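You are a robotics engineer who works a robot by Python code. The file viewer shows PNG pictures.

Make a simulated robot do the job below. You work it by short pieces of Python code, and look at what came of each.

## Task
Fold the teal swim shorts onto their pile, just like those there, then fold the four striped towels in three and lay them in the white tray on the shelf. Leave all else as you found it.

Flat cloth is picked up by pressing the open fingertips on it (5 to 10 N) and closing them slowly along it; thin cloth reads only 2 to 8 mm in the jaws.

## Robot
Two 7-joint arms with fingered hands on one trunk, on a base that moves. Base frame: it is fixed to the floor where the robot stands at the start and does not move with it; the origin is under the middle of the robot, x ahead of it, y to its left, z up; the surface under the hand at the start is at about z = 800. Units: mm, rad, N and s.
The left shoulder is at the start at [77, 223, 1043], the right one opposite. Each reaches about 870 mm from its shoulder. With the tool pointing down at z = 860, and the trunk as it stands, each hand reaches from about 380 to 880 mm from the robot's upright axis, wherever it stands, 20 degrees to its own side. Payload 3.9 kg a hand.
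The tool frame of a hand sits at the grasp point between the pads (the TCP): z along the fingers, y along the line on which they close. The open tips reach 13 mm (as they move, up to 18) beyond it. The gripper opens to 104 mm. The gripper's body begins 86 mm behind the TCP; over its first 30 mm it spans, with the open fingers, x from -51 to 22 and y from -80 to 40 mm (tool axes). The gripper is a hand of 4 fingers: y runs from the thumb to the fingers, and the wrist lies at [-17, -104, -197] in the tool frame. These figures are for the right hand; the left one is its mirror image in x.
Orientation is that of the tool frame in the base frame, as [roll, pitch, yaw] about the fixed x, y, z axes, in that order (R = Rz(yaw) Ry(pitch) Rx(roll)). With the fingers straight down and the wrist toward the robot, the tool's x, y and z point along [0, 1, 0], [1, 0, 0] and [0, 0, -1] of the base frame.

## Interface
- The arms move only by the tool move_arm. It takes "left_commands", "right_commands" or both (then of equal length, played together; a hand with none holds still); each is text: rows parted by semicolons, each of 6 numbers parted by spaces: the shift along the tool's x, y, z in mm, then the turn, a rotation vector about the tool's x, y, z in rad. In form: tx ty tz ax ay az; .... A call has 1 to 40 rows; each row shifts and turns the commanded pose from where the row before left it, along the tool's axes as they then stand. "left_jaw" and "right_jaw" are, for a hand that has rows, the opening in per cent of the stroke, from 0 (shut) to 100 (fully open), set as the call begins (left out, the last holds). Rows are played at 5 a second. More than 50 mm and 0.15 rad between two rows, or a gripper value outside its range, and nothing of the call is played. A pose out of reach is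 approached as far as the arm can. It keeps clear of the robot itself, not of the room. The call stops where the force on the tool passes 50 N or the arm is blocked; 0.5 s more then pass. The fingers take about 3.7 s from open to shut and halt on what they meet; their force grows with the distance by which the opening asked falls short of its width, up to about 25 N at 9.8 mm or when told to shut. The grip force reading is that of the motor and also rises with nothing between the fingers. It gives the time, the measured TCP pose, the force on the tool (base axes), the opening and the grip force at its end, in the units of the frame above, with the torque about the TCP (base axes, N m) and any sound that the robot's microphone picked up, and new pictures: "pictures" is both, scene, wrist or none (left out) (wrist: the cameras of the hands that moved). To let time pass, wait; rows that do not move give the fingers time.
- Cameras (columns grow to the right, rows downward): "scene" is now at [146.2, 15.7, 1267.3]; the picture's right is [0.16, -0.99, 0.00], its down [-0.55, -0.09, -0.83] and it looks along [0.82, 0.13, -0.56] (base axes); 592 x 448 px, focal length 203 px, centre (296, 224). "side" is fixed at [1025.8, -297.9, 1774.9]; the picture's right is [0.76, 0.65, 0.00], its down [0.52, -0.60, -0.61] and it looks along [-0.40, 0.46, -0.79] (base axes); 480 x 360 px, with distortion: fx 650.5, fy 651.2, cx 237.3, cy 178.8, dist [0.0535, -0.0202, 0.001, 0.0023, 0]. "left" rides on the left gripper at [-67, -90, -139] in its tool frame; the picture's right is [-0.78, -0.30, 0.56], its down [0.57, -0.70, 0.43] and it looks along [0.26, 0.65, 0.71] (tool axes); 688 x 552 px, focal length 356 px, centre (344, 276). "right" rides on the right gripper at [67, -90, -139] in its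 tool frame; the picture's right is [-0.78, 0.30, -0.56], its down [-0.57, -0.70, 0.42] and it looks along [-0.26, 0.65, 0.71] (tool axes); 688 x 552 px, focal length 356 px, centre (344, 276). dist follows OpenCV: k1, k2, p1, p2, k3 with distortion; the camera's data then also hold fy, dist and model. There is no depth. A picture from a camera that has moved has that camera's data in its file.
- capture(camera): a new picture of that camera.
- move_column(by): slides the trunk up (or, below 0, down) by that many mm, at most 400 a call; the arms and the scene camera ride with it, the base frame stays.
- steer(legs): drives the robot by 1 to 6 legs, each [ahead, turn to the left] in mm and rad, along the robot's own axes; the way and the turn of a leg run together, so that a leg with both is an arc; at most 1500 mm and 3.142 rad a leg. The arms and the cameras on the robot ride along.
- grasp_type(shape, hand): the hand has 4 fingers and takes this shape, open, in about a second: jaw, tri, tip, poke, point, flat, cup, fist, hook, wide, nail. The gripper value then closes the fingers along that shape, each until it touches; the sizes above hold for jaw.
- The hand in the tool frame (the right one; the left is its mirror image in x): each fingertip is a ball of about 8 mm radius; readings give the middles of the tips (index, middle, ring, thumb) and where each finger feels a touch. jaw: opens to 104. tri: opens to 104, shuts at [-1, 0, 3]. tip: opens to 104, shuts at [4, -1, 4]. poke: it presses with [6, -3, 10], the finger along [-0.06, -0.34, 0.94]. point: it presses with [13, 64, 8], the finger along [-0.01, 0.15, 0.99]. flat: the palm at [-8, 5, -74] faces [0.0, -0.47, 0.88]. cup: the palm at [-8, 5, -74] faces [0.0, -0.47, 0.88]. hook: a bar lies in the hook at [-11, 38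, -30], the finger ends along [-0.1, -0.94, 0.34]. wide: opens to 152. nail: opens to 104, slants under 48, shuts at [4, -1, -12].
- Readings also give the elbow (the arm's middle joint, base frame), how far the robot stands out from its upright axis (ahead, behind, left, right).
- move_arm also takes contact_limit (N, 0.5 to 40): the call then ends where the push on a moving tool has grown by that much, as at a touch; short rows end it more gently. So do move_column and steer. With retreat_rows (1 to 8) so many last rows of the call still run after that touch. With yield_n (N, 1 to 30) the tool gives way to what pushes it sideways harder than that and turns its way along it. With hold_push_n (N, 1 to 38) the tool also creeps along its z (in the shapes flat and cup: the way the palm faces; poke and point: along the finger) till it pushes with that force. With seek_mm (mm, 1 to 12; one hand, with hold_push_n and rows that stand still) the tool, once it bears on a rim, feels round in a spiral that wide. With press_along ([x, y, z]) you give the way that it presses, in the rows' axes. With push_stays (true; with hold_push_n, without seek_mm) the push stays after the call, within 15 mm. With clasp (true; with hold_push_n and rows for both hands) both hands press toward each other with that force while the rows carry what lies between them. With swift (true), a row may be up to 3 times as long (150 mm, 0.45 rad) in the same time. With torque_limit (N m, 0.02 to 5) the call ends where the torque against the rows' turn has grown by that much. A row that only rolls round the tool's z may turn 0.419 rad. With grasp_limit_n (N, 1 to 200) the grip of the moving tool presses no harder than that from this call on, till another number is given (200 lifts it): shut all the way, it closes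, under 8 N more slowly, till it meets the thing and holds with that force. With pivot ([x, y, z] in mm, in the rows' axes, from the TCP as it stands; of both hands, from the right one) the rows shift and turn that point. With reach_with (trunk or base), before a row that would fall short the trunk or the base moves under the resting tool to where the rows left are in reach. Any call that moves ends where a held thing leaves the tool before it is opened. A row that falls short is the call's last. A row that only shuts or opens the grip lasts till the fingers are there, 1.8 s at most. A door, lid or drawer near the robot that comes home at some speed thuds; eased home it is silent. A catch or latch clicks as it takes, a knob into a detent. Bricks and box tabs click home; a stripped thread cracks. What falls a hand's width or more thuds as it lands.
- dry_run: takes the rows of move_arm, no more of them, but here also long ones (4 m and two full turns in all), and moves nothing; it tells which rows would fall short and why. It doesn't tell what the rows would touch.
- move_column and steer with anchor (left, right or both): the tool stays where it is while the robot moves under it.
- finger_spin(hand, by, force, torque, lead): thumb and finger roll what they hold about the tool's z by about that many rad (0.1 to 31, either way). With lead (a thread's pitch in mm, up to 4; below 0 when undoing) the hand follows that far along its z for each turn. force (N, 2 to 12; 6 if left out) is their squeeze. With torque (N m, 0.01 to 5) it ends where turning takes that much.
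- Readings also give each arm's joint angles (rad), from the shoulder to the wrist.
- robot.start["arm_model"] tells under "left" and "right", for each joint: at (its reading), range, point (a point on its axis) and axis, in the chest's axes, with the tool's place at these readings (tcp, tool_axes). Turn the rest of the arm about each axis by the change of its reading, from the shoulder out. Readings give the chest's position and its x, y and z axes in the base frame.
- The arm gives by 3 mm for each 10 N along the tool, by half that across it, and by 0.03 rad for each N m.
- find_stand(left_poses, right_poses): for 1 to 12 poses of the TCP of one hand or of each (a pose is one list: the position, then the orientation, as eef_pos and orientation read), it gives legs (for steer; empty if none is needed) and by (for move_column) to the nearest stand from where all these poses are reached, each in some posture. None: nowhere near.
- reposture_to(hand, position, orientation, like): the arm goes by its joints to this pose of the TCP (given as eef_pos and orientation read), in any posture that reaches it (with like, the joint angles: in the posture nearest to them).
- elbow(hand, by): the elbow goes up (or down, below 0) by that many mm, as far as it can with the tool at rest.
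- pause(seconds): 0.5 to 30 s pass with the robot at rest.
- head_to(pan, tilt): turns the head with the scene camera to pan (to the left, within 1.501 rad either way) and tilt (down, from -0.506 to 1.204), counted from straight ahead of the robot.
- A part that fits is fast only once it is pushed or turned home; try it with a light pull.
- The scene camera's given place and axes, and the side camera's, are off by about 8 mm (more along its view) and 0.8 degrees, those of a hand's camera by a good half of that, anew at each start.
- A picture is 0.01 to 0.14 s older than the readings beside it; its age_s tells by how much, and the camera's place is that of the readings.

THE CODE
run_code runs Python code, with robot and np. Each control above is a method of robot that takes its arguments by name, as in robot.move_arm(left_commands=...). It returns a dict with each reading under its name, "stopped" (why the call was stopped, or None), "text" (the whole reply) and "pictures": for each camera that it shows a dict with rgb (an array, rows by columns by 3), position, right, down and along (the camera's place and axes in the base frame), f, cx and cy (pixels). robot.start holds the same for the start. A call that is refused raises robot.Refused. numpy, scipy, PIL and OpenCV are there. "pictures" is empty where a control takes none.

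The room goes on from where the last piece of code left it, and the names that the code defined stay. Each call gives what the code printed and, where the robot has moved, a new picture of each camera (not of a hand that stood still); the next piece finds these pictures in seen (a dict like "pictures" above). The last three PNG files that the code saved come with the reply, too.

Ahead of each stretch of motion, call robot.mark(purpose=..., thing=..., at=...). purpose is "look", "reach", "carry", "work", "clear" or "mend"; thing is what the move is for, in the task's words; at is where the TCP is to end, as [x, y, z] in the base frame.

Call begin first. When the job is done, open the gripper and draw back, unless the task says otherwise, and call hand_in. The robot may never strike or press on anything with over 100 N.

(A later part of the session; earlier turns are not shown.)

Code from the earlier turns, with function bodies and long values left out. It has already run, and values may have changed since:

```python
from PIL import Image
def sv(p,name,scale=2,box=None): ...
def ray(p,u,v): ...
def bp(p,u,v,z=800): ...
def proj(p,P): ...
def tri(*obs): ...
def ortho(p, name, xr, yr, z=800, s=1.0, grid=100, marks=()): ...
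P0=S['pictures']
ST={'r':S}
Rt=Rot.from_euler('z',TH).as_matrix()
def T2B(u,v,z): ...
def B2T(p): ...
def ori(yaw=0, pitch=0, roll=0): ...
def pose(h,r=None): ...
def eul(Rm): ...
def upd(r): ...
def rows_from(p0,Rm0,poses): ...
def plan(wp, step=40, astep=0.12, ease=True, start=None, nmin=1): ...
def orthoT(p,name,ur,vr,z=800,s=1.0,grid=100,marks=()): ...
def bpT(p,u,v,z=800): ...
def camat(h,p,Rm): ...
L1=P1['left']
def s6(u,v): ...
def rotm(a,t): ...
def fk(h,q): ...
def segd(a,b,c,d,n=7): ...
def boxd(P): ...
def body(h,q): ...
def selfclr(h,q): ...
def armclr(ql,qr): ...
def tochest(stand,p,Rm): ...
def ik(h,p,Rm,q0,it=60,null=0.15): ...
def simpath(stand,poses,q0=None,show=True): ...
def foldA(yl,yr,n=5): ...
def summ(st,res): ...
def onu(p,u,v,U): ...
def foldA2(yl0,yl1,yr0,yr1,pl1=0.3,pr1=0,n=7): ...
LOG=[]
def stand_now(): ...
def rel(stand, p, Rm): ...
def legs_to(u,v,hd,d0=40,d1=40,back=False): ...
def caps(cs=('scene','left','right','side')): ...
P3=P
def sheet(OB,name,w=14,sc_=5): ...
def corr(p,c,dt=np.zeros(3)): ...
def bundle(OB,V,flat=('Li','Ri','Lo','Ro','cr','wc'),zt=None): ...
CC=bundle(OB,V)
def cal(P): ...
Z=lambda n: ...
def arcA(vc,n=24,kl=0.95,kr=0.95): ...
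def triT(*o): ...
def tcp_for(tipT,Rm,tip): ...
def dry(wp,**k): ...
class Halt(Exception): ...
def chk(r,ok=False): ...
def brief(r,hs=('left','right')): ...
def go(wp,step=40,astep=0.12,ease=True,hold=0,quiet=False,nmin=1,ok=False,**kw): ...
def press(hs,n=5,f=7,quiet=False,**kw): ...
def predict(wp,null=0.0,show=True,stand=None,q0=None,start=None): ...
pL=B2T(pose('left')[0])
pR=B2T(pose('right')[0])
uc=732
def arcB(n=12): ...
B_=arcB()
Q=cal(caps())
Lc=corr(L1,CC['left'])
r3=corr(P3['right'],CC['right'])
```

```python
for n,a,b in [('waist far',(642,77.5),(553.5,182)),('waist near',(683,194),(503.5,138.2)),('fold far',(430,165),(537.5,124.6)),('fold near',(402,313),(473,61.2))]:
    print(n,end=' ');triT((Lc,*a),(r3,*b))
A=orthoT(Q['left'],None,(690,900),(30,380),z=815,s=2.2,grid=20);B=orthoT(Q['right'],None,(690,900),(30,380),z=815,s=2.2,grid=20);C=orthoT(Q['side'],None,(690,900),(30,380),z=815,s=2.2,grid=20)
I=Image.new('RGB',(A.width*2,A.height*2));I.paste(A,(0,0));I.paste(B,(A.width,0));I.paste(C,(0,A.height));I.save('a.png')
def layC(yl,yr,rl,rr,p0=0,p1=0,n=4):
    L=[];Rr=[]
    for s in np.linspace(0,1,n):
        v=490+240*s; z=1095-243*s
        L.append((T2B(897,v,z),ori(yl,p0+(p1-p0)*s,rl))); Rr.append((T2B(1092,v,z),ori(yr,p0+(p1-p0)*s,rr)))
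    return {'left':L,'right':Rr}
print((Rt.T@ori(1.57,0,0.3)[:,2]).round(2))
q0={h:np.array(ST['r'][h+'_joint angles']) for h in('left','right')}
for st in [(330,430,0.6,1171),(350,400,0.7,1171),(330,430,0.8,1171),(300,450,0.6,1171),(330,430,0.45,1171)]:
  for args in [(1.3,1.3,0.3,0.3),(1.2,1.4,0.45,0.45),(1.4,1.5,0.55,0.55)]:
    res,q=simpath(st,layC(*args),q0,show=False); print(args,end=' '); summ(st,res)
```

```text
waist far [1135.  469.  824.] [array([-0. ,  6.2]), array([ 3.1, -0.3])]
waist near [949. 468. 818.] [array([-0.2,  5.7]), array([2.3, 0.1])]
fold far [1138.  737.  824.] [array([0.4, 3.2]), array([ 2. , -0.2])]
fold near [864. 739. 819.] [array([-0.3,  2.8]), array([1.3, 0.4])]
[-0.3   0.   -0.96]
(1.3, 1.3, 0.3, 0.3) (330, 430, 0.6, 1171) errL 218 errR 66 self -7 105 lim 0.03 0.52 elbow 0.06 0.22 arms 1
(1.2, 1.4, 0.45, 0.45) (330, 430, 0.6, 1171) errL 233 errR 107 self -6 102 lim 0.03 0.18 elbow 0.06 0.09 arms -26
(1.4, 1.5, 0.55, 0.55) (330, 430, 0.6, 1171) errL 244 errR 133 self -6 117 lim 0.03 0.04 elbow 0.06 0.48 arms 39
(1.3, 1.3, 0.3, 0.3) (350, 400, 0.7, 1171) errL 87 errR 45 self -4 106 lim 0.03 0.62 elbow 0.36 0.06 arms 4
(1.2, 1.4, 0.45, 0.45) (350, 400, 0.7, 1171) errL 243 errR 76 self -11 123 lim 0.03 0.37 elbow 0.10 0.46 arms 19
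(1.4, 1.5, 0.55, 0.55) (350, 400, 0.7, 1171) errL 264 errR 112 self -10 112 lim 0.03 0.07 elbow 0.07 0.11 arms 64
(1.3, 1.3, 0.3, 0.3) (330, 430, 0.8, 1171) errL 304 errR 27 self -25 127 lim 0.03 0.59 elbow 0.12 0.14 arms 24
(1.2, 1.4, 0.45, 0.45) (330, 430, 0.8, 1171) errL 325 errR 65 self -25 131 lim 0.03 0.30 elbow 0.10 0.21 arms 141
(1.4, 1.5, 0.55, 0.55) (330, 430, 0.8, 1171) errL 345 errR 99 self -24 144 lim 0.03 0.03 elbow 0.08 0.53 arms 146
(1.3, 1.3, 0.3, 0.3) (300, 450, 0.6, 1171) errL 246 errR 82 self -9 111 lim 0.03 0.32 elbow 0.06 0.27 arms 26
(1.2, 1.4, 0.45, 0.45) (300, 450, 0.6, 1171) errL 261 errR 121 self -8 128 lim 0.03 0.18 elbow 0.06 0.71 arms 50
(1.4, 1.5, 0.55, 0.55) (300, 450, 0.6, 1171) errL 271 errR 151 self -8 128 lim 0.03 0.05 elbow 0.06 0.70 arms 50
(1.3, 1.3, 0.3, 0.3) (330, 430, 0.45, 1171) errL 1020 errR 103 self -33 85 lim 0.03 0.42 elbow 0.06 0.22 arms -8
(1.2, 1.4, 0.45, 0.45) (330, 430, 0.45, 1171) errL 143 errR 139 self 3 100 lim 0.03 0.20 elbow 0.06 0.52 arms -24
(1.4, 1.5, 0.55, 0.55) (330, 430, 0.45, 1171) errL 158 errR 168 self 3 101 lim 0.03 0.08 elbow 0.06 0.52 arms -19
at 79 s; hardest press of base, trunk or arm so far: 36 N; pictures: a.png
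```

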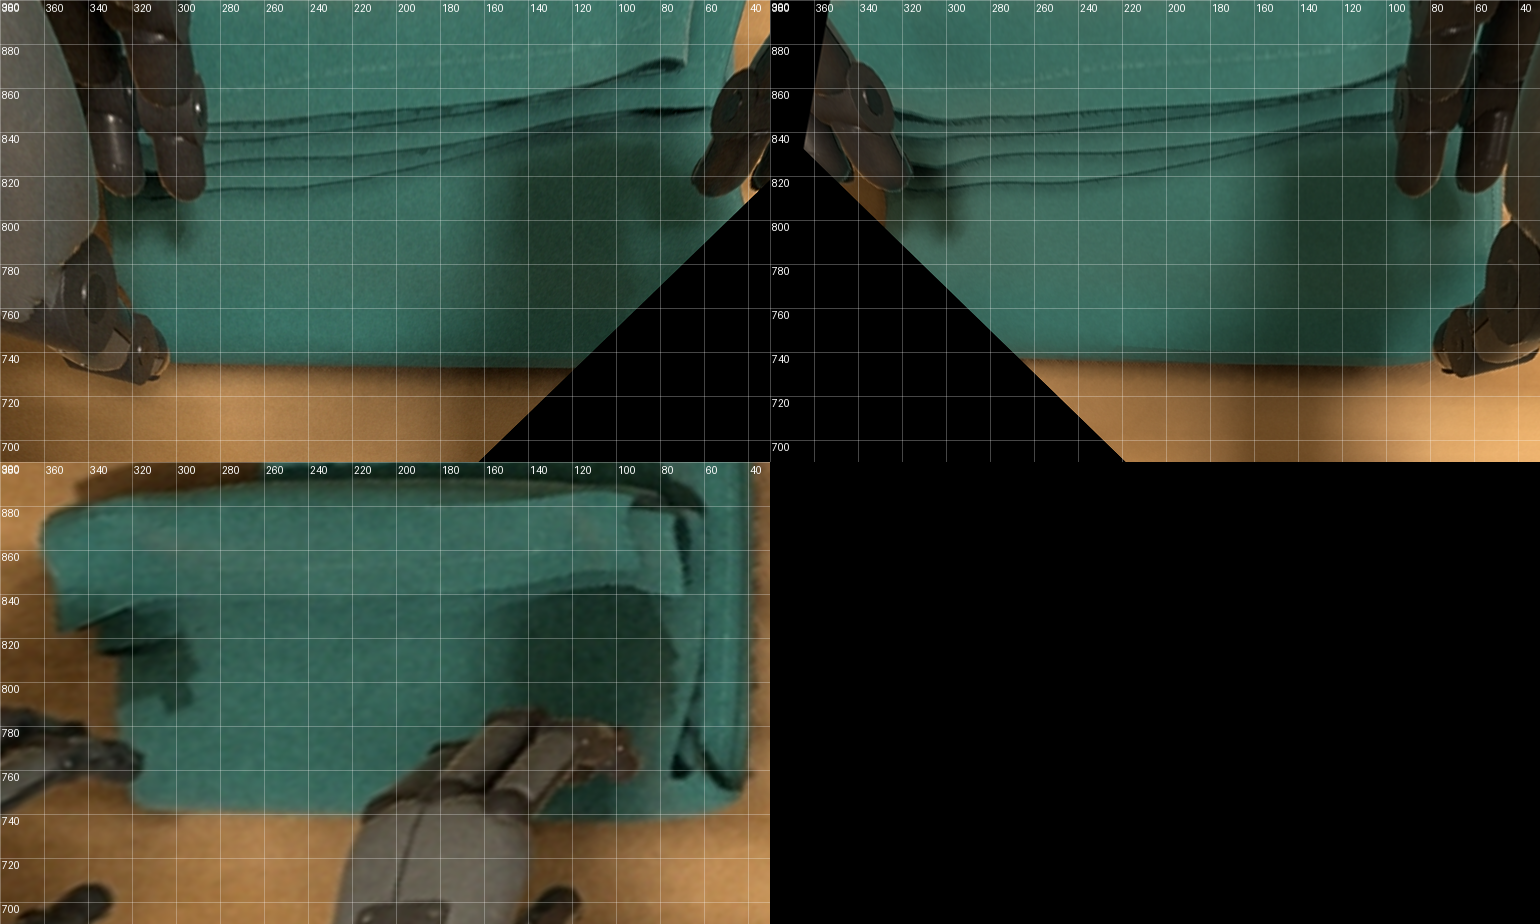

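```python
def layC(yl,yr,rl,rr,p0=0,p1=0,n=4):
    L=[];Rr=[]
    for s in np.linspace(0,1,n):
        v=490+240*s; z=1095-243*s
        L.append((T2B(893,v,z),ori(yl,p0+(p1-p0)*s,-rl))); Rr.append((T2B(1087,v,z),ori(yr,p0+(p1-p0)*s,-rr)))
    return {'left':L,'right':Rr}
q0={'left':np.array([1.2,0.3,-0.7,1.2,0.5,-1.2,1.5]),'right':np.array([1.3,0.6,-0.8,1,1.3,-1.2,0])}
for st in [(330,430,0.6,1171),(350,400,0.7,1171),(300,450,0.6,1171),(330,430,0.45,1171),(350,430,0.55,1120)]:
  for args in [(1.2,1.3,0.2,0.3),(1.2,1.4,0.35,0.45),(1.0,1.2,0.2,0.3)]:
    res,q=simpath(st,layC(*args),q0,show=False); print(args,end=' '); summ(st,res)
# base outline from the side camera
for px in [(3,250),(15,290),(45,303),(118,170),(148,195)]:
    print(px,[ (bpT(Q['side'],*px,z)[:2]-[114,171]).round().tolist() for z in (150,200,250)])
r2=corr(LOG[0]['pictures']['right'],CC['right'])
for px in [(203,255),(185,215),(60,365),(10,335),(130,335),(170,250),(80,317),(103,195)]:
    print(px,[bp(r2,*px,z)[:2].round().tolist() for z in (150,200,250)])
print(tri((r2,80,317),(corr(P0['side'],CC['side']),20,325)))
```

```text
(1.2, 1.3, 0.2, 0.3) (330, 430, 0.6, 1171) errL 0 errR 0 self 42 125 lim 0.03 0.82 elbow 1.17 0.93 arms 16
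(1.2, 1.4, 0.35, 0.45) (330, 430, 0.6, 1171) errL 0 errR 0 self 47 129 lim 0.04 0.93 elbow 1.33 1.04 arms 31
(1.0, 1.2, 0.2, 0.3) (330, 430, 0.6, 1171) errL 0 errR 0 self 50 125 lim 0.11 0.83 elbow 1.31 0.94 arms 22
(1.2, 1.3, 0.2, 0.3) (350, 400, 0.7, 1171) errL 0 errR 0 self 43 139 lim 0.05 0.88 elbow 1.26 1.10 arms 28
(1.2, 1.4, 0.35, 0.45) (350, 400, 0.7, 1171) errL 0 errR 0 self 48 141 lim 0.06 0.97 elbow 1.41 1.18 arms 37
(1.0, 1.2, 0.2, 0.3) (350, 400, 0.7, 1171) errL 0 errR 0 self 51 138 lim 0.13 0.88 elbow 1.38 1.10 arms 34
(1.2, 1.3, 0.2, 0.3) (300, 450, 0.6, 1171) errL 0 errR 0 self 24 123 lim 0.09 0.81 elbow 0.86 0.77 arms 4
(1.2, 1.4, 0.35, 0.45) (300, 450, 0.6, 1171) errL 0 errR 0 self 36 128 lim 0.16 0.92 elbow 1.10 0.93 arms 19
(1.0, 1.2, 0.2, 0.3) (300, 450, 0.6, 1171) errL 0 errR 0 self 37 123 lim 0.19 0.82 elbow 1.06 0.81 arms 9
(1.2, 1.3, 0.2, 0.3) (330, 430, 0.45, 1171) errL 0 errR 3 self 67 82 lim 0.03 0.57 elbow 1.40 0.36 arms 12
(1.2, 1.4, 0.35, 0.45) (330, 430, 0.45, 1171) errL 1 errR 0 self 74 93 lim 0.03 0.68 elbow 1.54 0.67 arms 28
(1.0, 1.2, 0.2, 0.3) (330, 430, 0.45, 1171) errL 0 errR 1 self 72 79 lim 0.03 0.55 elbow 1.49 0.36 arms 18
(1.2, 1.3, 0.2, 0.3) (350, 430, 0.55, 1120) errL 0 errR 0 self 51 128 lim 0.03 0.70 elbow 1.34 1.07 arms 19
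(1.2, 1.4, 0.35, 0.45) (350, 430, 0.55, 1120) errL 0 errR 0 self 62 131 lim 0.03 0.80 elbow 1.50 1.17 arms 33
(1.0, 1.2, 0.2, 0.3) (350, 430, 0.55, 1120) errL 0 errR 0 self 60 127 lim 0.03 0.71 elbow 1.44 1.08 arms 25
(3, 250) [[-246.0, -148.0], [-212.0, -163.0], [-178.0, -177.0]]
(15, 290) [[-126.0, -225.0], [-96.0, -237.0], [-66.0, -249.0]]
(45, 303) [[-28.0, -211.0], [-1.0, -223.0], [26.0, -236.0]]
(118, 170) [[-147.0, 258.0], [-116.0, 231.0], [-86.0, 204.0]]
(148, 195) [[-8.0, 230.0], [19.0, 203.0], [45.0, 177.0]]
Traceback (most recent call last):
  File "code37", line 15, in <module>
    r2=corr(LOG[0]['pictures']['right'],CC['right'])
            ~~~~~~~~~~~~~~~~~~^^^^^^^^^
KeyError: 'right'
at 79 s; hardest press of base, trunk or arm so far: 36 N; pictures: none, as the robot has not moved
```

```python
sv(Q['side'],'a.png',5,(0,100,170,320))
for px in [(18,235),(52,254),(108,203)]:
    print(px,[ (bpT(Q['side'],*px,z)[:2]-[114,171]).round().tolist() for z in (150,200,250)])
for st in [(310,410,0.65,1171),(300,420,0.7,1171),(310,410,0.75,1171)]:
  for args in [(1.15,1.35,0.3,0.4),(1.1,1.4,0.3,0.45)]:
    res,q=simpath(st,layC(*args),q0,show=False); print(args,end=' '); summ(st,res)
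```

```text
(18, 235) [[-245.0, -88.0], [-212.0, -104.0], [-178.0, -120.0]]
(52, 254) [[-117.0, -84.0], [-87.0, -101.0], [-57.0, -117.0]]
(108, 203) [[-93.0, 141.0], [-64.0, 118.0], [-35.0, 94.0]]
(1.15, 1.35, 0.3, 0.4) (310, 410, 0.65, 1171) errL 0 errR 0 self 43 124 lim 0.16 0.89 elbow 1.19 0.84 arms 25
(1.1, 1.4, 0.3, 0.45) (310, 410, 0.65, 1171) errL 0 errR 0 self 46 126 lim 0.18 0.93 elbow 1.23 0.89 arms 29
(1.15, 1.35, 0.3, 0.4) (300, 420, 0.7, 1171) errL 0 errR 0 self 31 136 lim 0.13 0.92 elbow 1.03 0.93 arms 21
(1.1, 1.4, 0.3, 0.45) (300, 420, 0.7, 1171) errL 0 errR 0 self 34 138 lim 0.15 0.96 elbow 1.07 0.97 arms 25
(1.15, 1.35, 0.3, 0.4) (310, 410, 0.75, 1171) errL 0 errR 0 self 31 145 lim 0.13 0.97 elbow 1.07 1.04 arms 26
(1.1, 1.4, 0.3, 0.45) (310, 410, 0.75, 1171) errL 0 errR 0 self 34 146 lim 0.15 0.94 elbow 1.11 1.07 arms 30
at 79 s; hardest press of base, trunk or arm so far: 36 N; pictures: a.png
```

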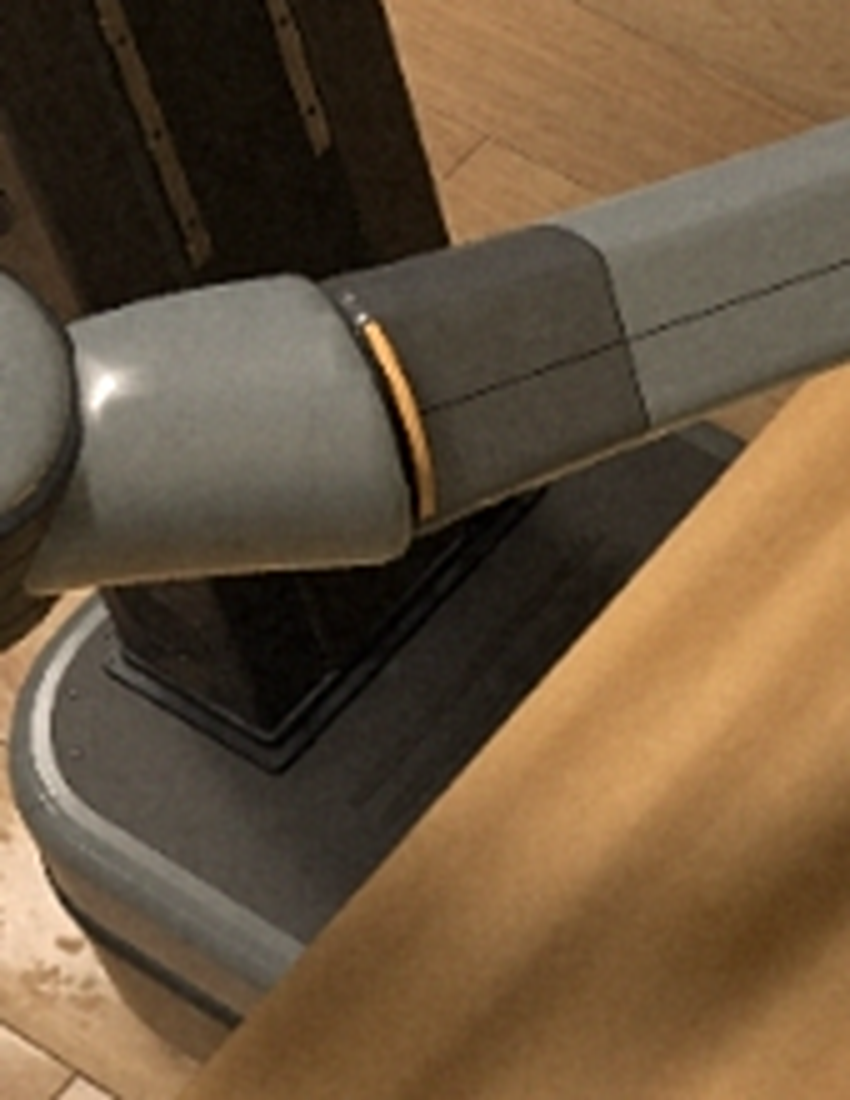

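```python
wp={'left':[(T2B(750,286,830),ori(-0.1,0.15))],'right':[(T2B(748,97,830),ori(0.1,0.15))]}
r=go(wp,left_jaw=35,right_jaw=35,quiet=True,step=25)
r=press(['left','right'],7,7)
def ftT(r,h): return B2T(r[h+'_ft_torque']).round(2)
print(ftT(r,'left'),ftT(r,'right'),r['left_fingertips'],r['right_fingertips'])
def tips2(Q,name='b.png'):
    A=Image.fromarray(Q['left']['rgb']).crop((270,260,470,460)).resize((700,700),Image.LANCZOS);B=Image.fromarray(Q['right']['rgb']).crop((218,260,418,460)).resize((700,700),Image.LANCZOS)
    I=Image.new('RGB',(1400,700));I.paste(A,(0,0));I.paste(B,(700,0));I.save(name)
Q=cal(caps());tips2(Q)
```

```text
t=81.8 stopped=None
 left T[751.5 284.6 818.9] y[ 0.98 -0.1   0.15] z[ 0.15 -0.02 -0.99] F[-1.2, 1.2, 4.7] open 38.4 gf 0.0
    q[0.46, 0.56, -0.74, 1.72, 0.15, -1.08, 0.86] elbow[343. 521. 956.]
 right T[749.2  98.7 819.3] y[0.98 0.1  0.15] z[ 0.15  0.02 -0.99] F[-0.9, -0.9, 5.6] open 36.5 gf 0.0
    q[0.94, 0.82, -1.36, 1.73, 0.3, -0.97, 1.42] elbow[ 416. -207. 1069.]
 base T[114. 171.] hd -0.007 chest z 1171
   left_mean force : [-0.51, 0.7, 2.89]
   left_touch : [None, None, None, [-3.9, -30.6, 11.7]]
   right_mean force : [-0.2, -0.33, 2.61]
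   right_touch : [None, None, None, [4.1, -30.9, 12.9]]
[-0.01 -0.01 -0.02] [-0.04  0.1  -0.01] [[-9.1, 24.9, 3.4], [12.0, 26.2, 4.8], [31.8, 25.6, -0.4], [0.6, -26.8, 2.7]] [[8.4, 26.0, 3.6], [-10.8, 26.1, 3.9], [-32.0, 25.9, 0.0], [-0.1, -27.5, 3.1]]
at 82 s; hardest press of base, trunk or arm so far: 36 N; pictures: scene, right, left, side, b.png
```

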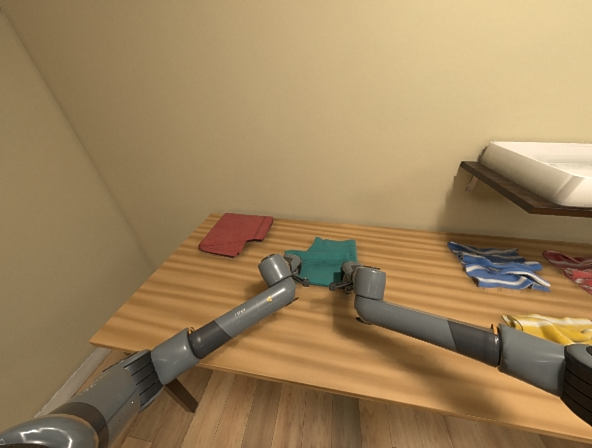

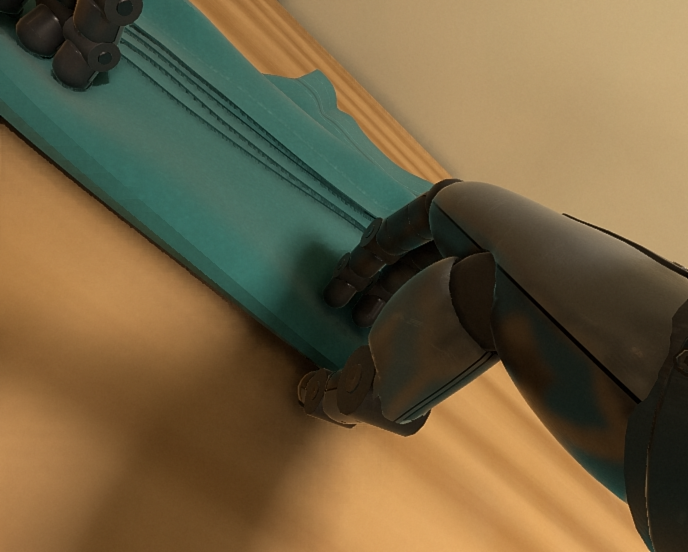

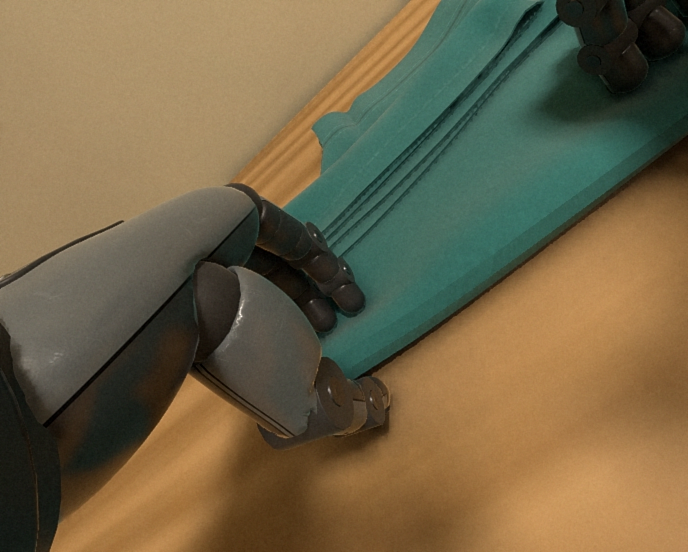

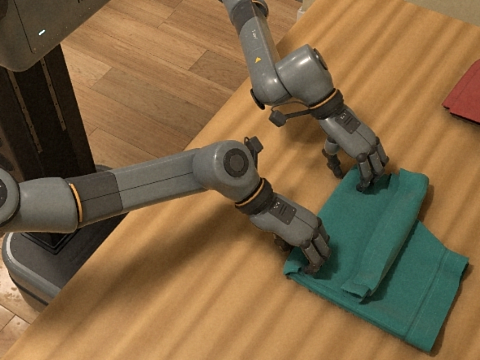

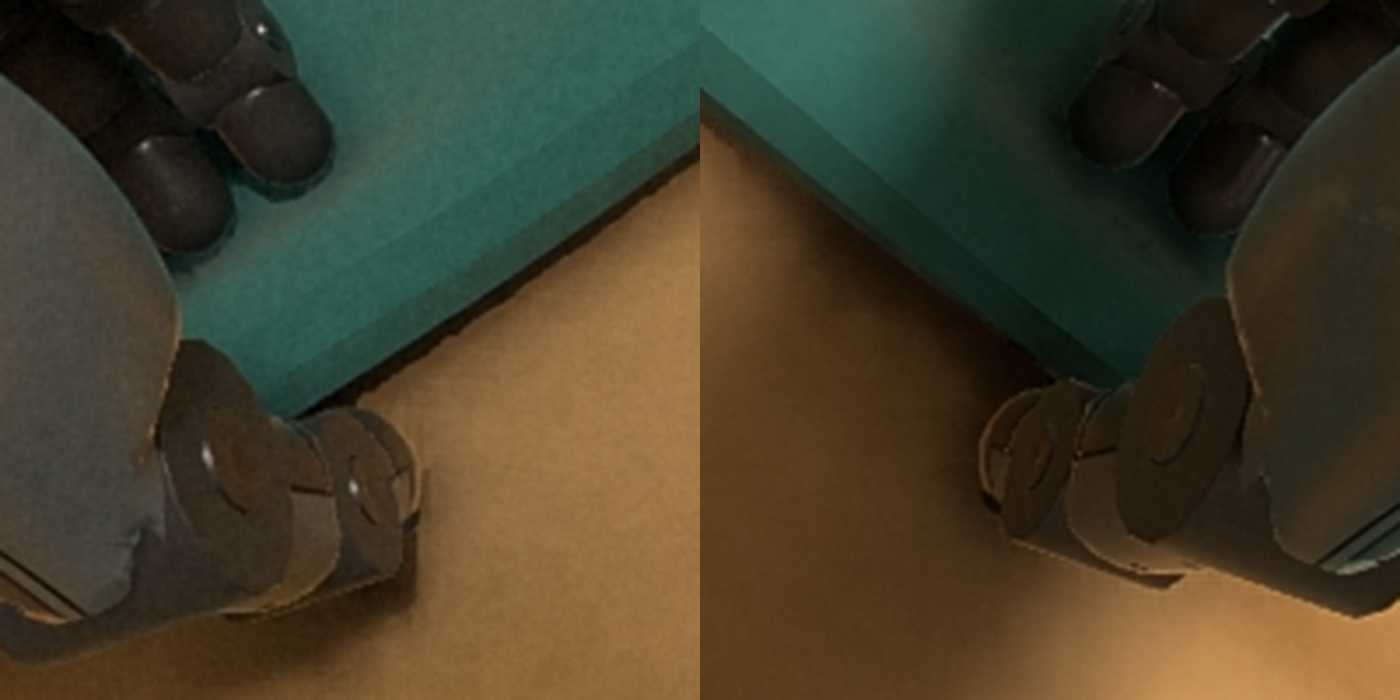

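```python
robot.mark(purpose='work',thing='teal swim shorts: grip the cross fold',at=pose('right')[0].round().tolist())
r=press(['left','right'],8,8,left_jaw=0,right_jaw=0)
print(r['left_fingertips'],r['right_fingertips'])
Q=cal(caps());tips2(Q,'a.png')
```

```text
t=85.7 stopped=None
 left T[752.3 283.1 820.8] y[ 0.98 -0.1   0.16] z[ 0.16 -0.03 -0.99] F[2.2, -1.4, 8.3] open 3.4 gf 25.0
    q[0.46, 0.56, -0.74, 1.72, 0.15, -1.07, 0.86] elbow[342. 521. 955.]
 right T[749.9 100.1 820.7] y[0.98 0.1  0.16] z[ 0.16  0.02 -0.99] F[0.1, 2.6, 8.5] open 1.5 gf 25.1
    q[0.93, 0.82, -1.36, 1.73, 0.29, -0.97, 1.42] elbow[ 415. -207. 1068.]
 base T[114. 171.] hd -0.007 chest z 1171
   left_mean force : [1.89, -1.52, 8.51]
   right_mean force : [0.09, 2.43, 8.29]
[[-8.9, 10.5, 5.7], [10.6, 11.9, 2.7], [30.4, 5.7, 0.9], [-1.0, -10.0, 2.9]] [[7.3, 7.4, 4.4], [-10.7, 8.6, 3.2], [-30.6, 3.8, 0.4], [-1.5, -12.8, 2.6]]
at 86 s; hardest press of base, trunk or arm so far: 36 N; pictures: scene, right, left, side, a.png
```

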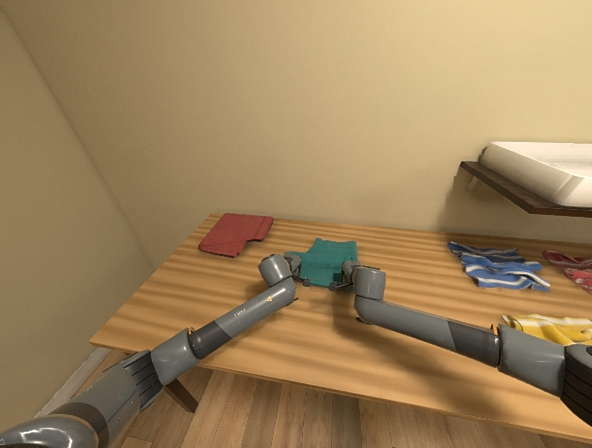

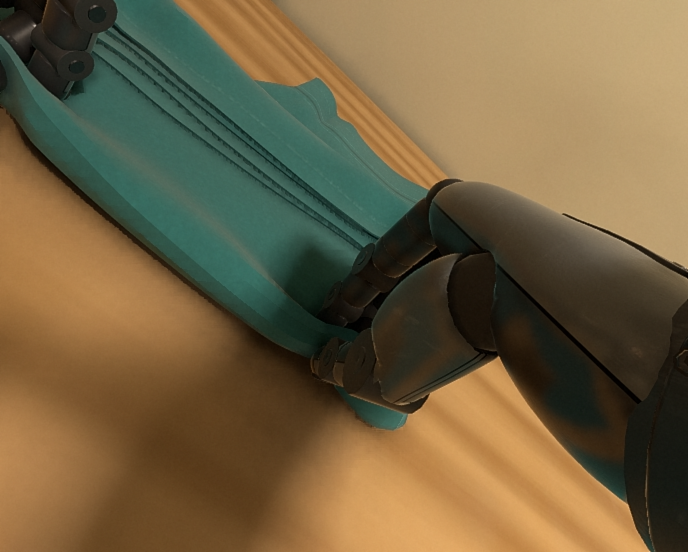

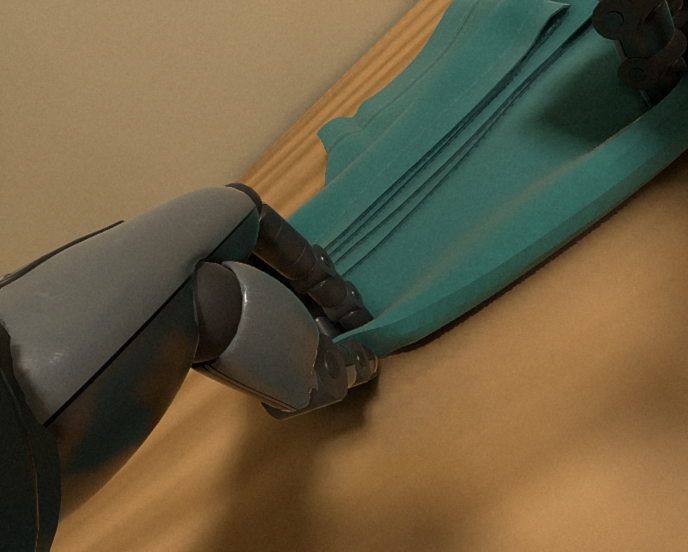

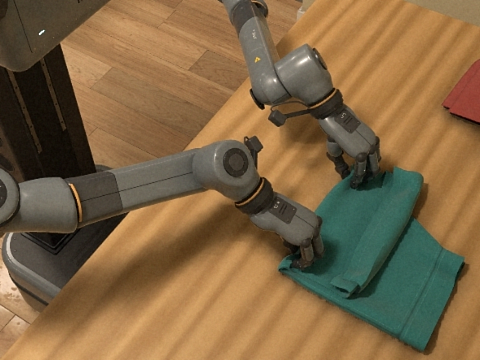

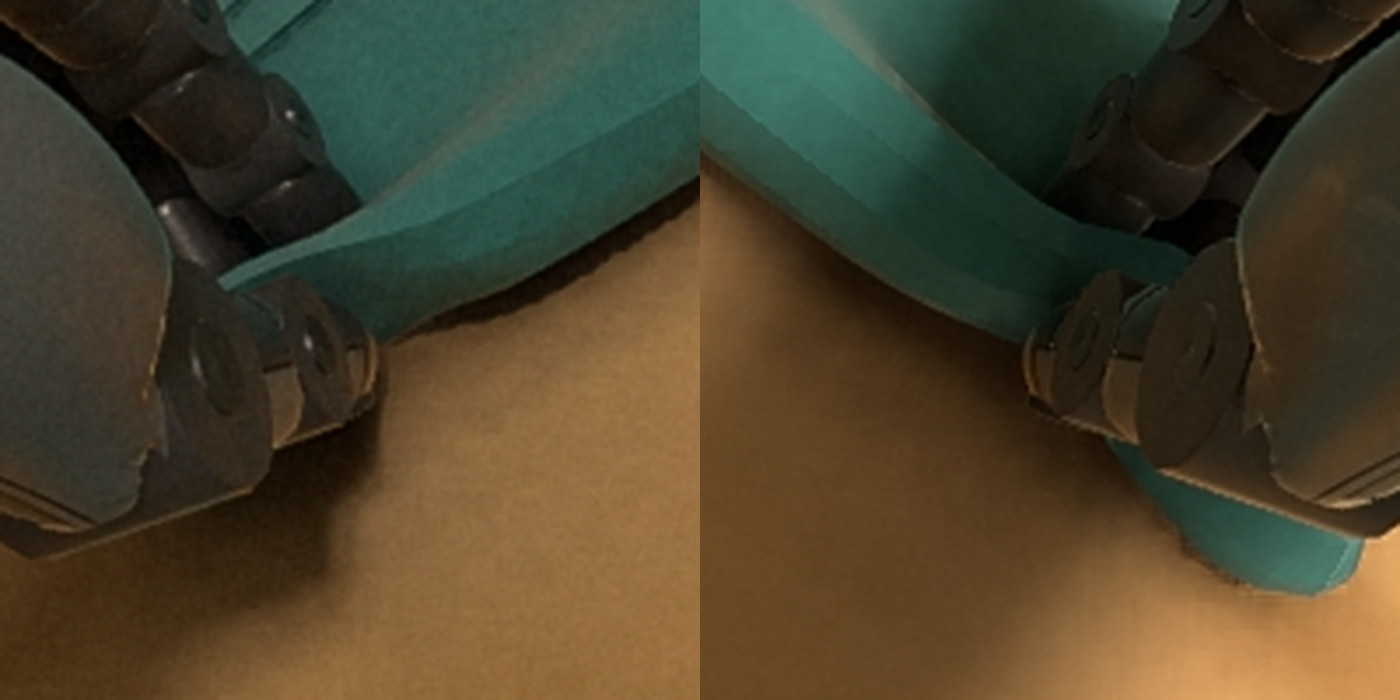

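```python
wp={'left':[(T2B(765,283,930),ori(-0.1,0.15)),(T2B(790,283,1110),ori(-0.1,0.1))],'right':[(T2B(763,100,930),ori(0.1,0.15)),(T2B(788,100,1110),ori(0.1,0.1))]}
predict(wp)
robot.mark(purpose='carry',thing='teal swim shorts to their pile',at=T2B(1087,730,852).round().tolist())
r=go(wp,step=25)
Q=cal(caps()); sv(Q['side'],'a.png',4,(200,40,480,330)); sv(Q['scene'],'b.png',6,(230,150,400,300))
```

```text
{'err': 0.0, 'elbz': 960.87, 'self': 124.84, 'arms': 34.35, 'lim': 0.36, 'q4': 1.87, 'shelf': 286.25, 'wall': 350.0} {'left': ([1.02, 0.59, -0.48, 1.72, 0.62, -1.65, 0.69], [457.0, 492.0, 1081.0]), 'right': ([1.42, 0.91, -1.08, 1.75, 1.01, -1.33, 1.06], [453.0, -194.0, 1206.0])}
t=88.8 stopped=None
 left T[ 793.7  282.6 1103.2] y[ 0.99 -0.09  0.09] z[ 0.09 -0.01 -1.  ] F[0.4, -0.4, -1.0] open 2.7 gf 24.7
    q[1.01, 0.56, -0.49, 1.7, 0.59, -1.65, 0.69] elbow[ 458.  490. 1079.]
 right T[ 791.2   99.6 1103.6] y[0.99 0.09 0.09] z[ 0.09 -0.   -1.  ] F[0.2, 0.4, -1.3] open 1.4 gf 25.1
    q[1.4, 0.91, -1.08, 1.74, 1.0, -1.33, 1.05] elbow[ 453. -191. 1205.]
 base T[114. 171.] hd -0.007 chest z 1173
at 89 s; hardest press of base, trunk or arm so far: 36 N; pictures: scene, right, left, side, a.png, b.png
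```

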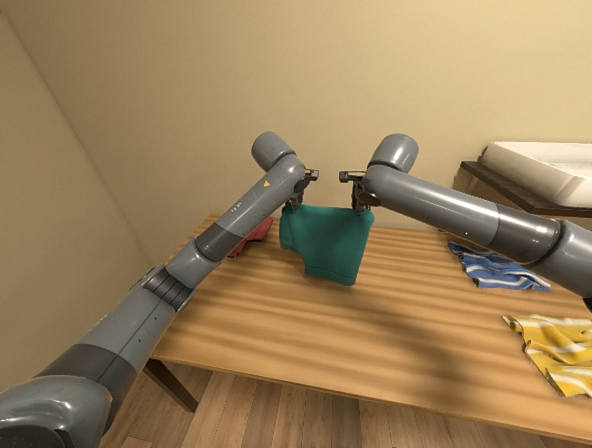

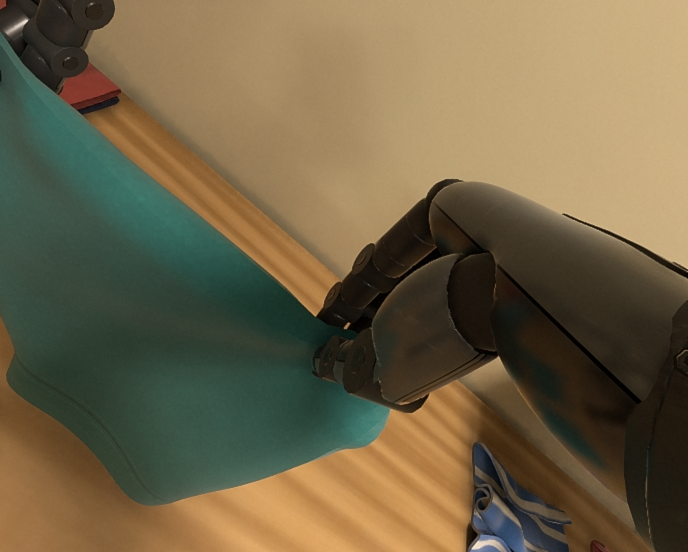

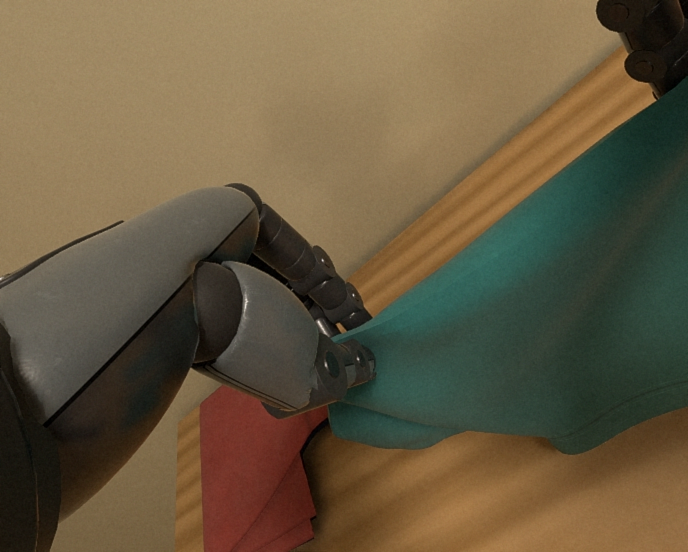

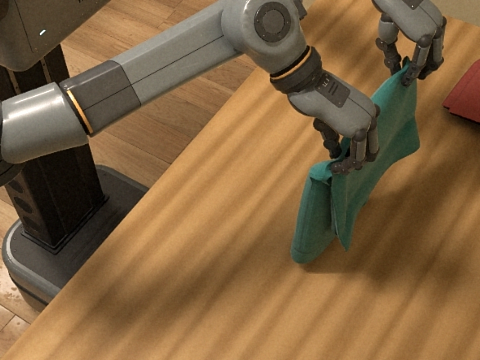

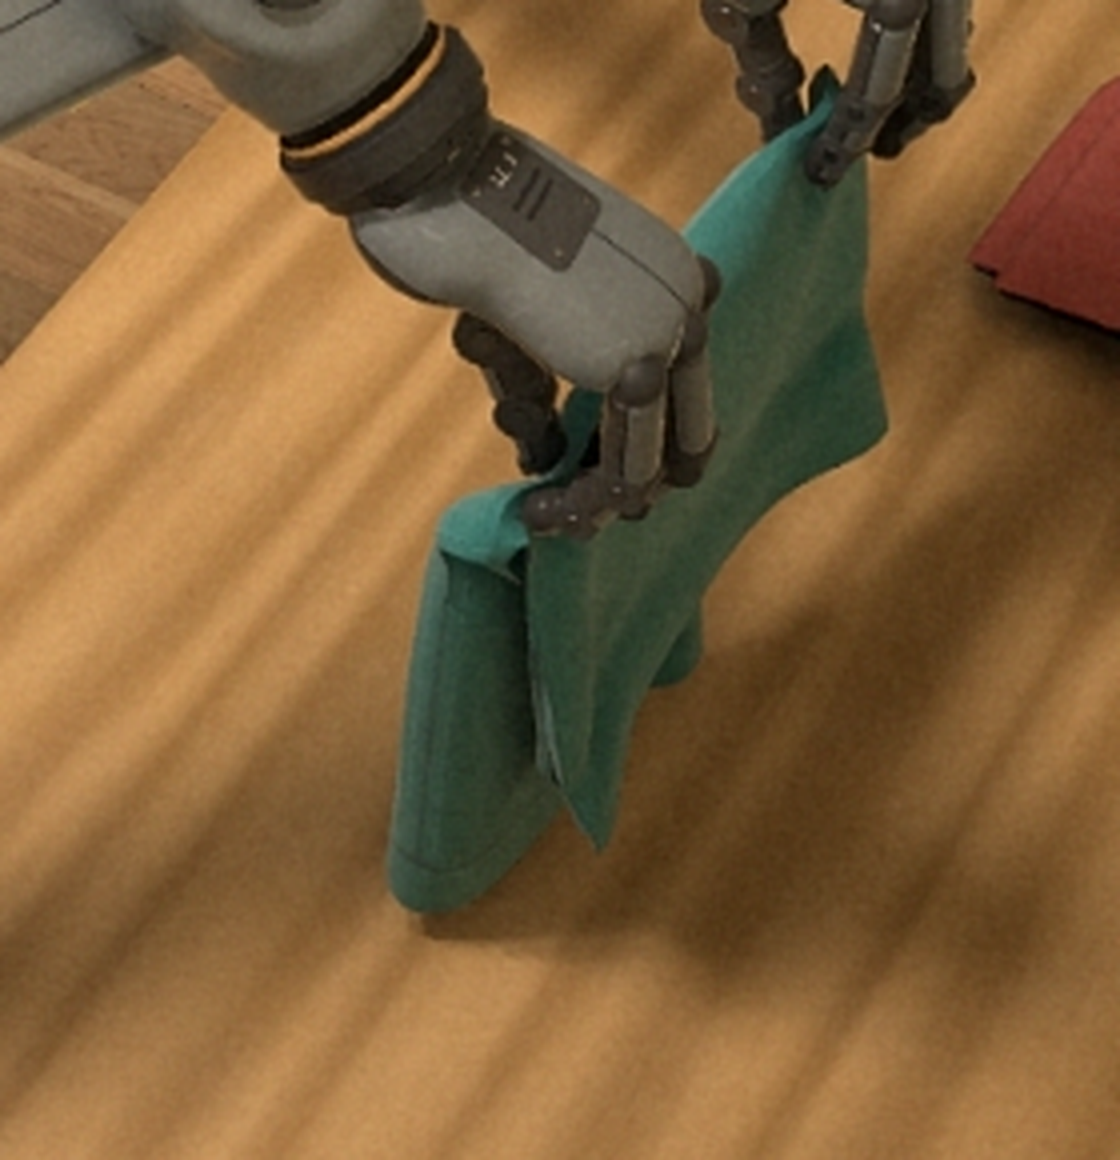

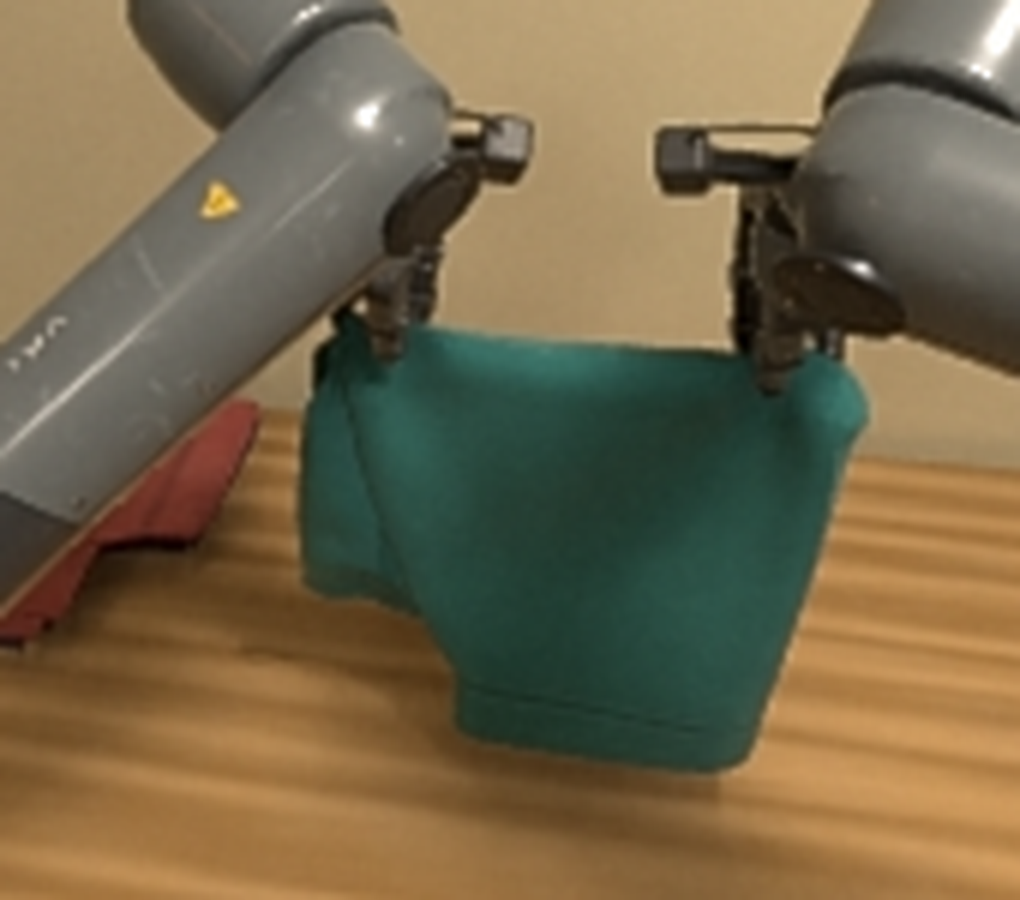

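```python
c=robot.capture(camera='scene'); print([k for k in c.keys()][:8])
sS=lambda u,v:(Q['scene'],230+u/6-.42,150+v/6-.42); sD=lambda u,v:(Q['side'],200+u/4-.37,40+v/4-.37)
triT(sS(866,410),sD(440,525));triT(sS(748,752),sD(400,900));triT(sS(305,585),sD(886,432))
def pair(cu,cv,z,ang,w,yl,yr,rl=0,rr=0,pt=0.1):
    d=np.array([-np.sin(ang),np.cos(ang)])*w/2
    return (T2B(cu+d[0],cv+d[1],z),ori(ang+yl,pt,-rl)),(T2B(cu-d[0],cv-d[1],z),ori(ang+yr,pt,-rr))
W=183
mid=pair(745,40,1110,0.45,W,-0.2,0.0,0.1,0.15); end=pair(684,-125,1110,0.87,W,-0.33,-0.1,0.25,0.35)
wp={'left':[mid[0],end[0]],'right':[mid[1],end[1]]}
w_,q_=predict(wp); dry(wp)
```

```text
['stopped', 'text', 'taken', 'pictures']
[ 765.   54. 1092.] [array([0.1, 0.1]), array([ 0.3, -0.2])]
[772.  65. 841.] [array([1.7, 1.5]), array([ 4. , -2.3])]
[845. 355. 881.] [array([-0.6, -0.7]), array([-1.4,  1.4])]
{'err': 11.25, 'elbz': 1072.79, 'self': 59.5, 'arms': 29.15, 'lim': 0.03, 'q4': 1.85, 'shelf': 104.62, 'wall': 348.38} {'left': ([1.68, 0.01, -1.13, 1.46, 0.82, -1.98, 2.18], [471.0, 268.0, 1202.0]), 'right': ([1.08, 1.61, -0.86, 1.84, 1.66, -0.88, -0.32], [292.0, -320.0, 1237.0])}
11 rows: every row is in reach
at 93 s; hardest press of base, trunk or arm so far: 36 N; pictures: scene, side
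```

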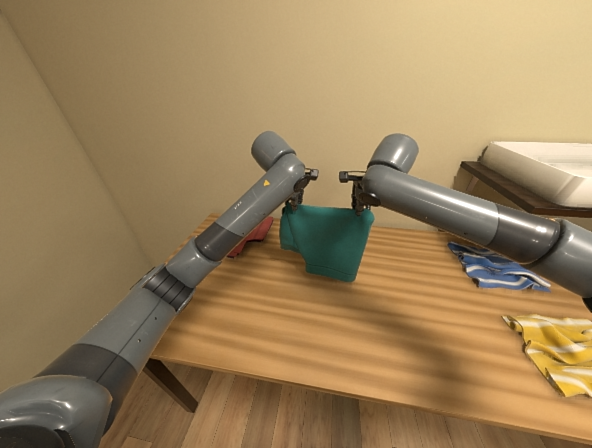

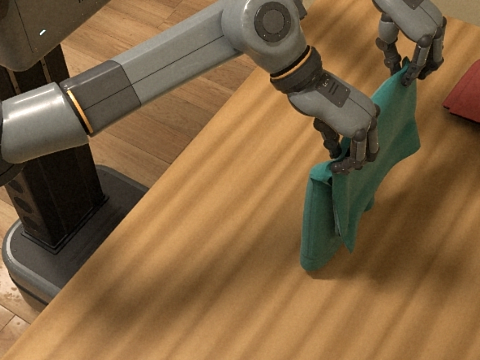

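```python
r=chk(robot.pause(seconds=0.5)); brief(r)
def layP(yl,yr,rl,rr,n=4):
    o=[pair(1000,470+260*s,1100-250*s,1.5708,W,yl,yr,rl,rr,0.1-0.2*s) for s in np.linspace(0,1,n)]
    return {'left':[a for a,b in o],'right':[b for a,b in o]}
for st in [(370,400,0.7,1171),(380,390,0.8,1171),(380,380,0.9,1171),(370,400,0.85,1220)]:
  for args in [(-0.35,-0.1,0.1,0.15),(-0.3,-0.05,0.15,0.25)]:
    res,q=simpath(st,layP(*args),q0,show=False); print(args,end=' '); summ(st,res)
```

```text
t=93.7 stopped=None
 left T[ 793.6  283.1 1102. ] y[ 0.99 -0.09  0.08] z[ 0.08 -0.01 -1.  ] F[0.3, -0.8, -1.1] open 2.7 gf 25.3
    q[1.02, 0.56, -0.48, 1.7, 0.6, -1.65, 0.69] elbow[ 459.  489. 1079.]
 right T[ 791.2   99.9 1103.3] y[0.99 0.09 0.09] z[ 0.09 -0.   -1.  ] F[0.2, 0.4, -1.2] open 1.4 gf 25.0
    q[1.4, 0.91, -1.08, 1.74, 1.0, -1.33, 1.05] elbow[ 454. -190. 1205.]
 base T[114. 171.] hd -0.007 chest z 1173
   left_mean force : [0.25, -0.58, -0.98]
   right_mean force : [0.17, 0.44, -1.28]
(-0.35, -0.1, 0.1, 0.15) (370, 400, 0.7, 1171) errL 0 errR 0 self 27 131 lim 0.03 0.84 elbow 1.09 0.88 arms 34
(-0.3, -0.05, 0.15, 0.25) (370, 400, 0.7, 1171) errL 0 errR 0 self 29 135 lim 0.03 0.93 elbow 1.12 1.00 arms 31
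(-0.35, -0.1, 0.1, 0.15) (380, 390, 0.8, 1171) errL 0 errR 0 self 18 150 lim 0.07 0.72 elbow 1.07 1.10 arms 34
(-0.3, -0.05, 0.15, 0.25) (380, 390, 0.8, 1171) errL 0 errR 0 self 20 152 lim 0.06 0.51 elbow 1.10 1.18 arms 31
(-0.35, -0.1, 0.1, 0.15) (380, 380, 0.9, 1171) errL 2 errR 0 self 3 166 lim 0.03 0.39 elbow 0.99 1.20 arms 34
(-0.3, -0.05, 0.15, 0.25) (380, 380, 0.9, 1171) errL 1 errR 0 self 5 170 lim 0.03 0.38 elbow 1.02 1.28 arms 31
(-0.35, -0.1, 0.1, 0.15) (370, 400, 0.85, 1220) errL 22 errR 0 self 1 153 lim 0.03 0.38 elbow 0.96 1.05 arms 34
(-0.3, -0.05, 0.15, 0.25) (370, 400, 0.85, 1220) errL 18 errR 0 self 4 157 lim 0.03 0.42 elbow 0.99 1.14 arms 31
at 94 s; hardest press of base, trunk or arm so far: 36 N; pictures: scene, side
```

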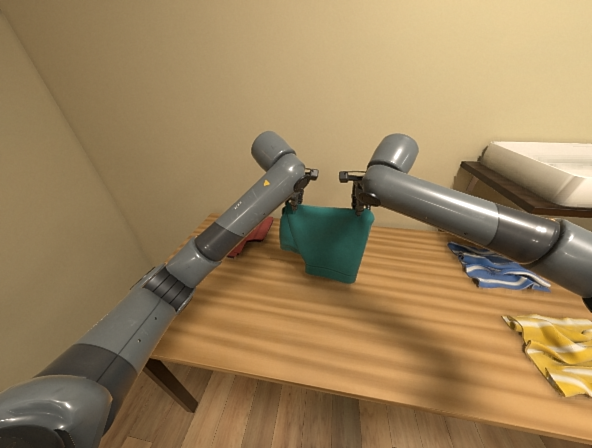

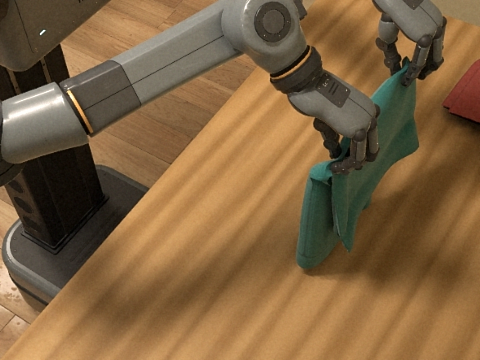

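```python
SC=(345,405,0.68,1171)
def layP(yl,yr,rl,rr,n=4):
    o=[pair(1000,470+260*s,1100-250*s,1.5708,W,yl,yr,rl,rr,0.18-0.2*s) for s in np.linspace(0,1,n)]
    return {'left':[a for a,b in o],'right':[b for a,b in o]}
res,q=simpath(SC,layP(-0.4,-0.08,0.2,0.28),q0)
mid=pair(750,45,1110,0.42,W,-0.22,0.02,0.1,0.14,0.15); end=pair(680,-110,1112,0.89,W,-0.4,-0.08,0.2,0.28,0.18)
wp={'left':[mid[0],end[0]],'right':[mid[1],end[1]]}
w_,q_=predict(wp); lg=legs_to(*SC[:3],d0=60,d1=40); print(lg)
if dry(wp) and w_['shelf']>60:
    r=go(wp,step=25,astep=0.07)
```

```text
[0.0, 28.77, 0.07, 1.09, 0.02, 211.16, 0.99, 1.69, 37.0] [[1.8, -0.3, -1.1, 1.1, 0.7, -1.9, 2.1], [0.5, 1.5, -0.2, 1.7, 1.8, -1.0, -0.6]]
[0.09, 59.12, 0.2, 1.36, 0.01, 197.2, 1.05, 1.65, 51.18] [[1.6, -0.0, -1.3, 1.4, 0.7, -1.8, 2.1], [0.7, 1.3, -0.5, 1.6, 1.5, -1.0, -0.5]]
[0.06, 80.62, 0.41, 1.42, 0.0, 172.3, 1.1, 1.42, 48.83] [[1.4, 0.2, -1.4, 1.4, 0.7, -1.6, 2.1], [0.9, 1.0, -0.8, 1.4, 1.3, -0.9, -0.4]]
[0.03, 91.56, 0.65, 1.31, 0.0, 132.55, 1.02, 0.93, 45.66] [[1.3, 0.3, -1.4, 1.3, 0.6, -1.4, 2.0], [1.1, 0.6, -0.9, 0.9, 1.2, -0.8, -0.5]]
{'err': 18.32, 'elbz': 1070.65, 'self': 62.75, 'arms': 31.28, 'lim': 0.03, 'q4': 1.86, 'shelf': 111.79, 'wall': 347.23} {'left': ([1.74, 0.07, -1.21, 1.54, 0.87, -1.98, 2.18], [474.0, 279.0, 1222.0]), 'right': ([1.04, 1.62, -0.81, 1.82, 1.8, -0.83, -0.39], [289.0, -321.0, 1236.0])}
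[[60.0, 0.886], [235.3, 0.0], [40.0, -0.199]]
11 rows: every row is in reach
t=97.9 stopped=None
 left T[ 608.9  -52.  1110.2] y[0.87 0.46 0.18] z[ 0.25 -0.09 -0.96] F[1.6, -0.6, -0.8] open 2.7 gf 25.4
    q[1.7, 0.03, -1.18, 1.52, 0.8, -2.01, 2.14] elbow[ 474.  277. 1208.]
 right T[ 751.1 -167.8 1110.9] y[0.68 0.71 0.18] z[ 0.31 -0.06 -0.95] F[-1.3, 0.5, -0.8] open 1.1 gf 24.4
    q[1.02, 1.62, -0.79, 1.82, 1.81, -0.84, -0.4] elbow[ 288. -318. 1235.]
 base T[114. 171.] hd -0.007 chest z 1173
at 98 s; hardest press of base, trunk or arm so far: 36 N; pictures: scene, right, left, side
```

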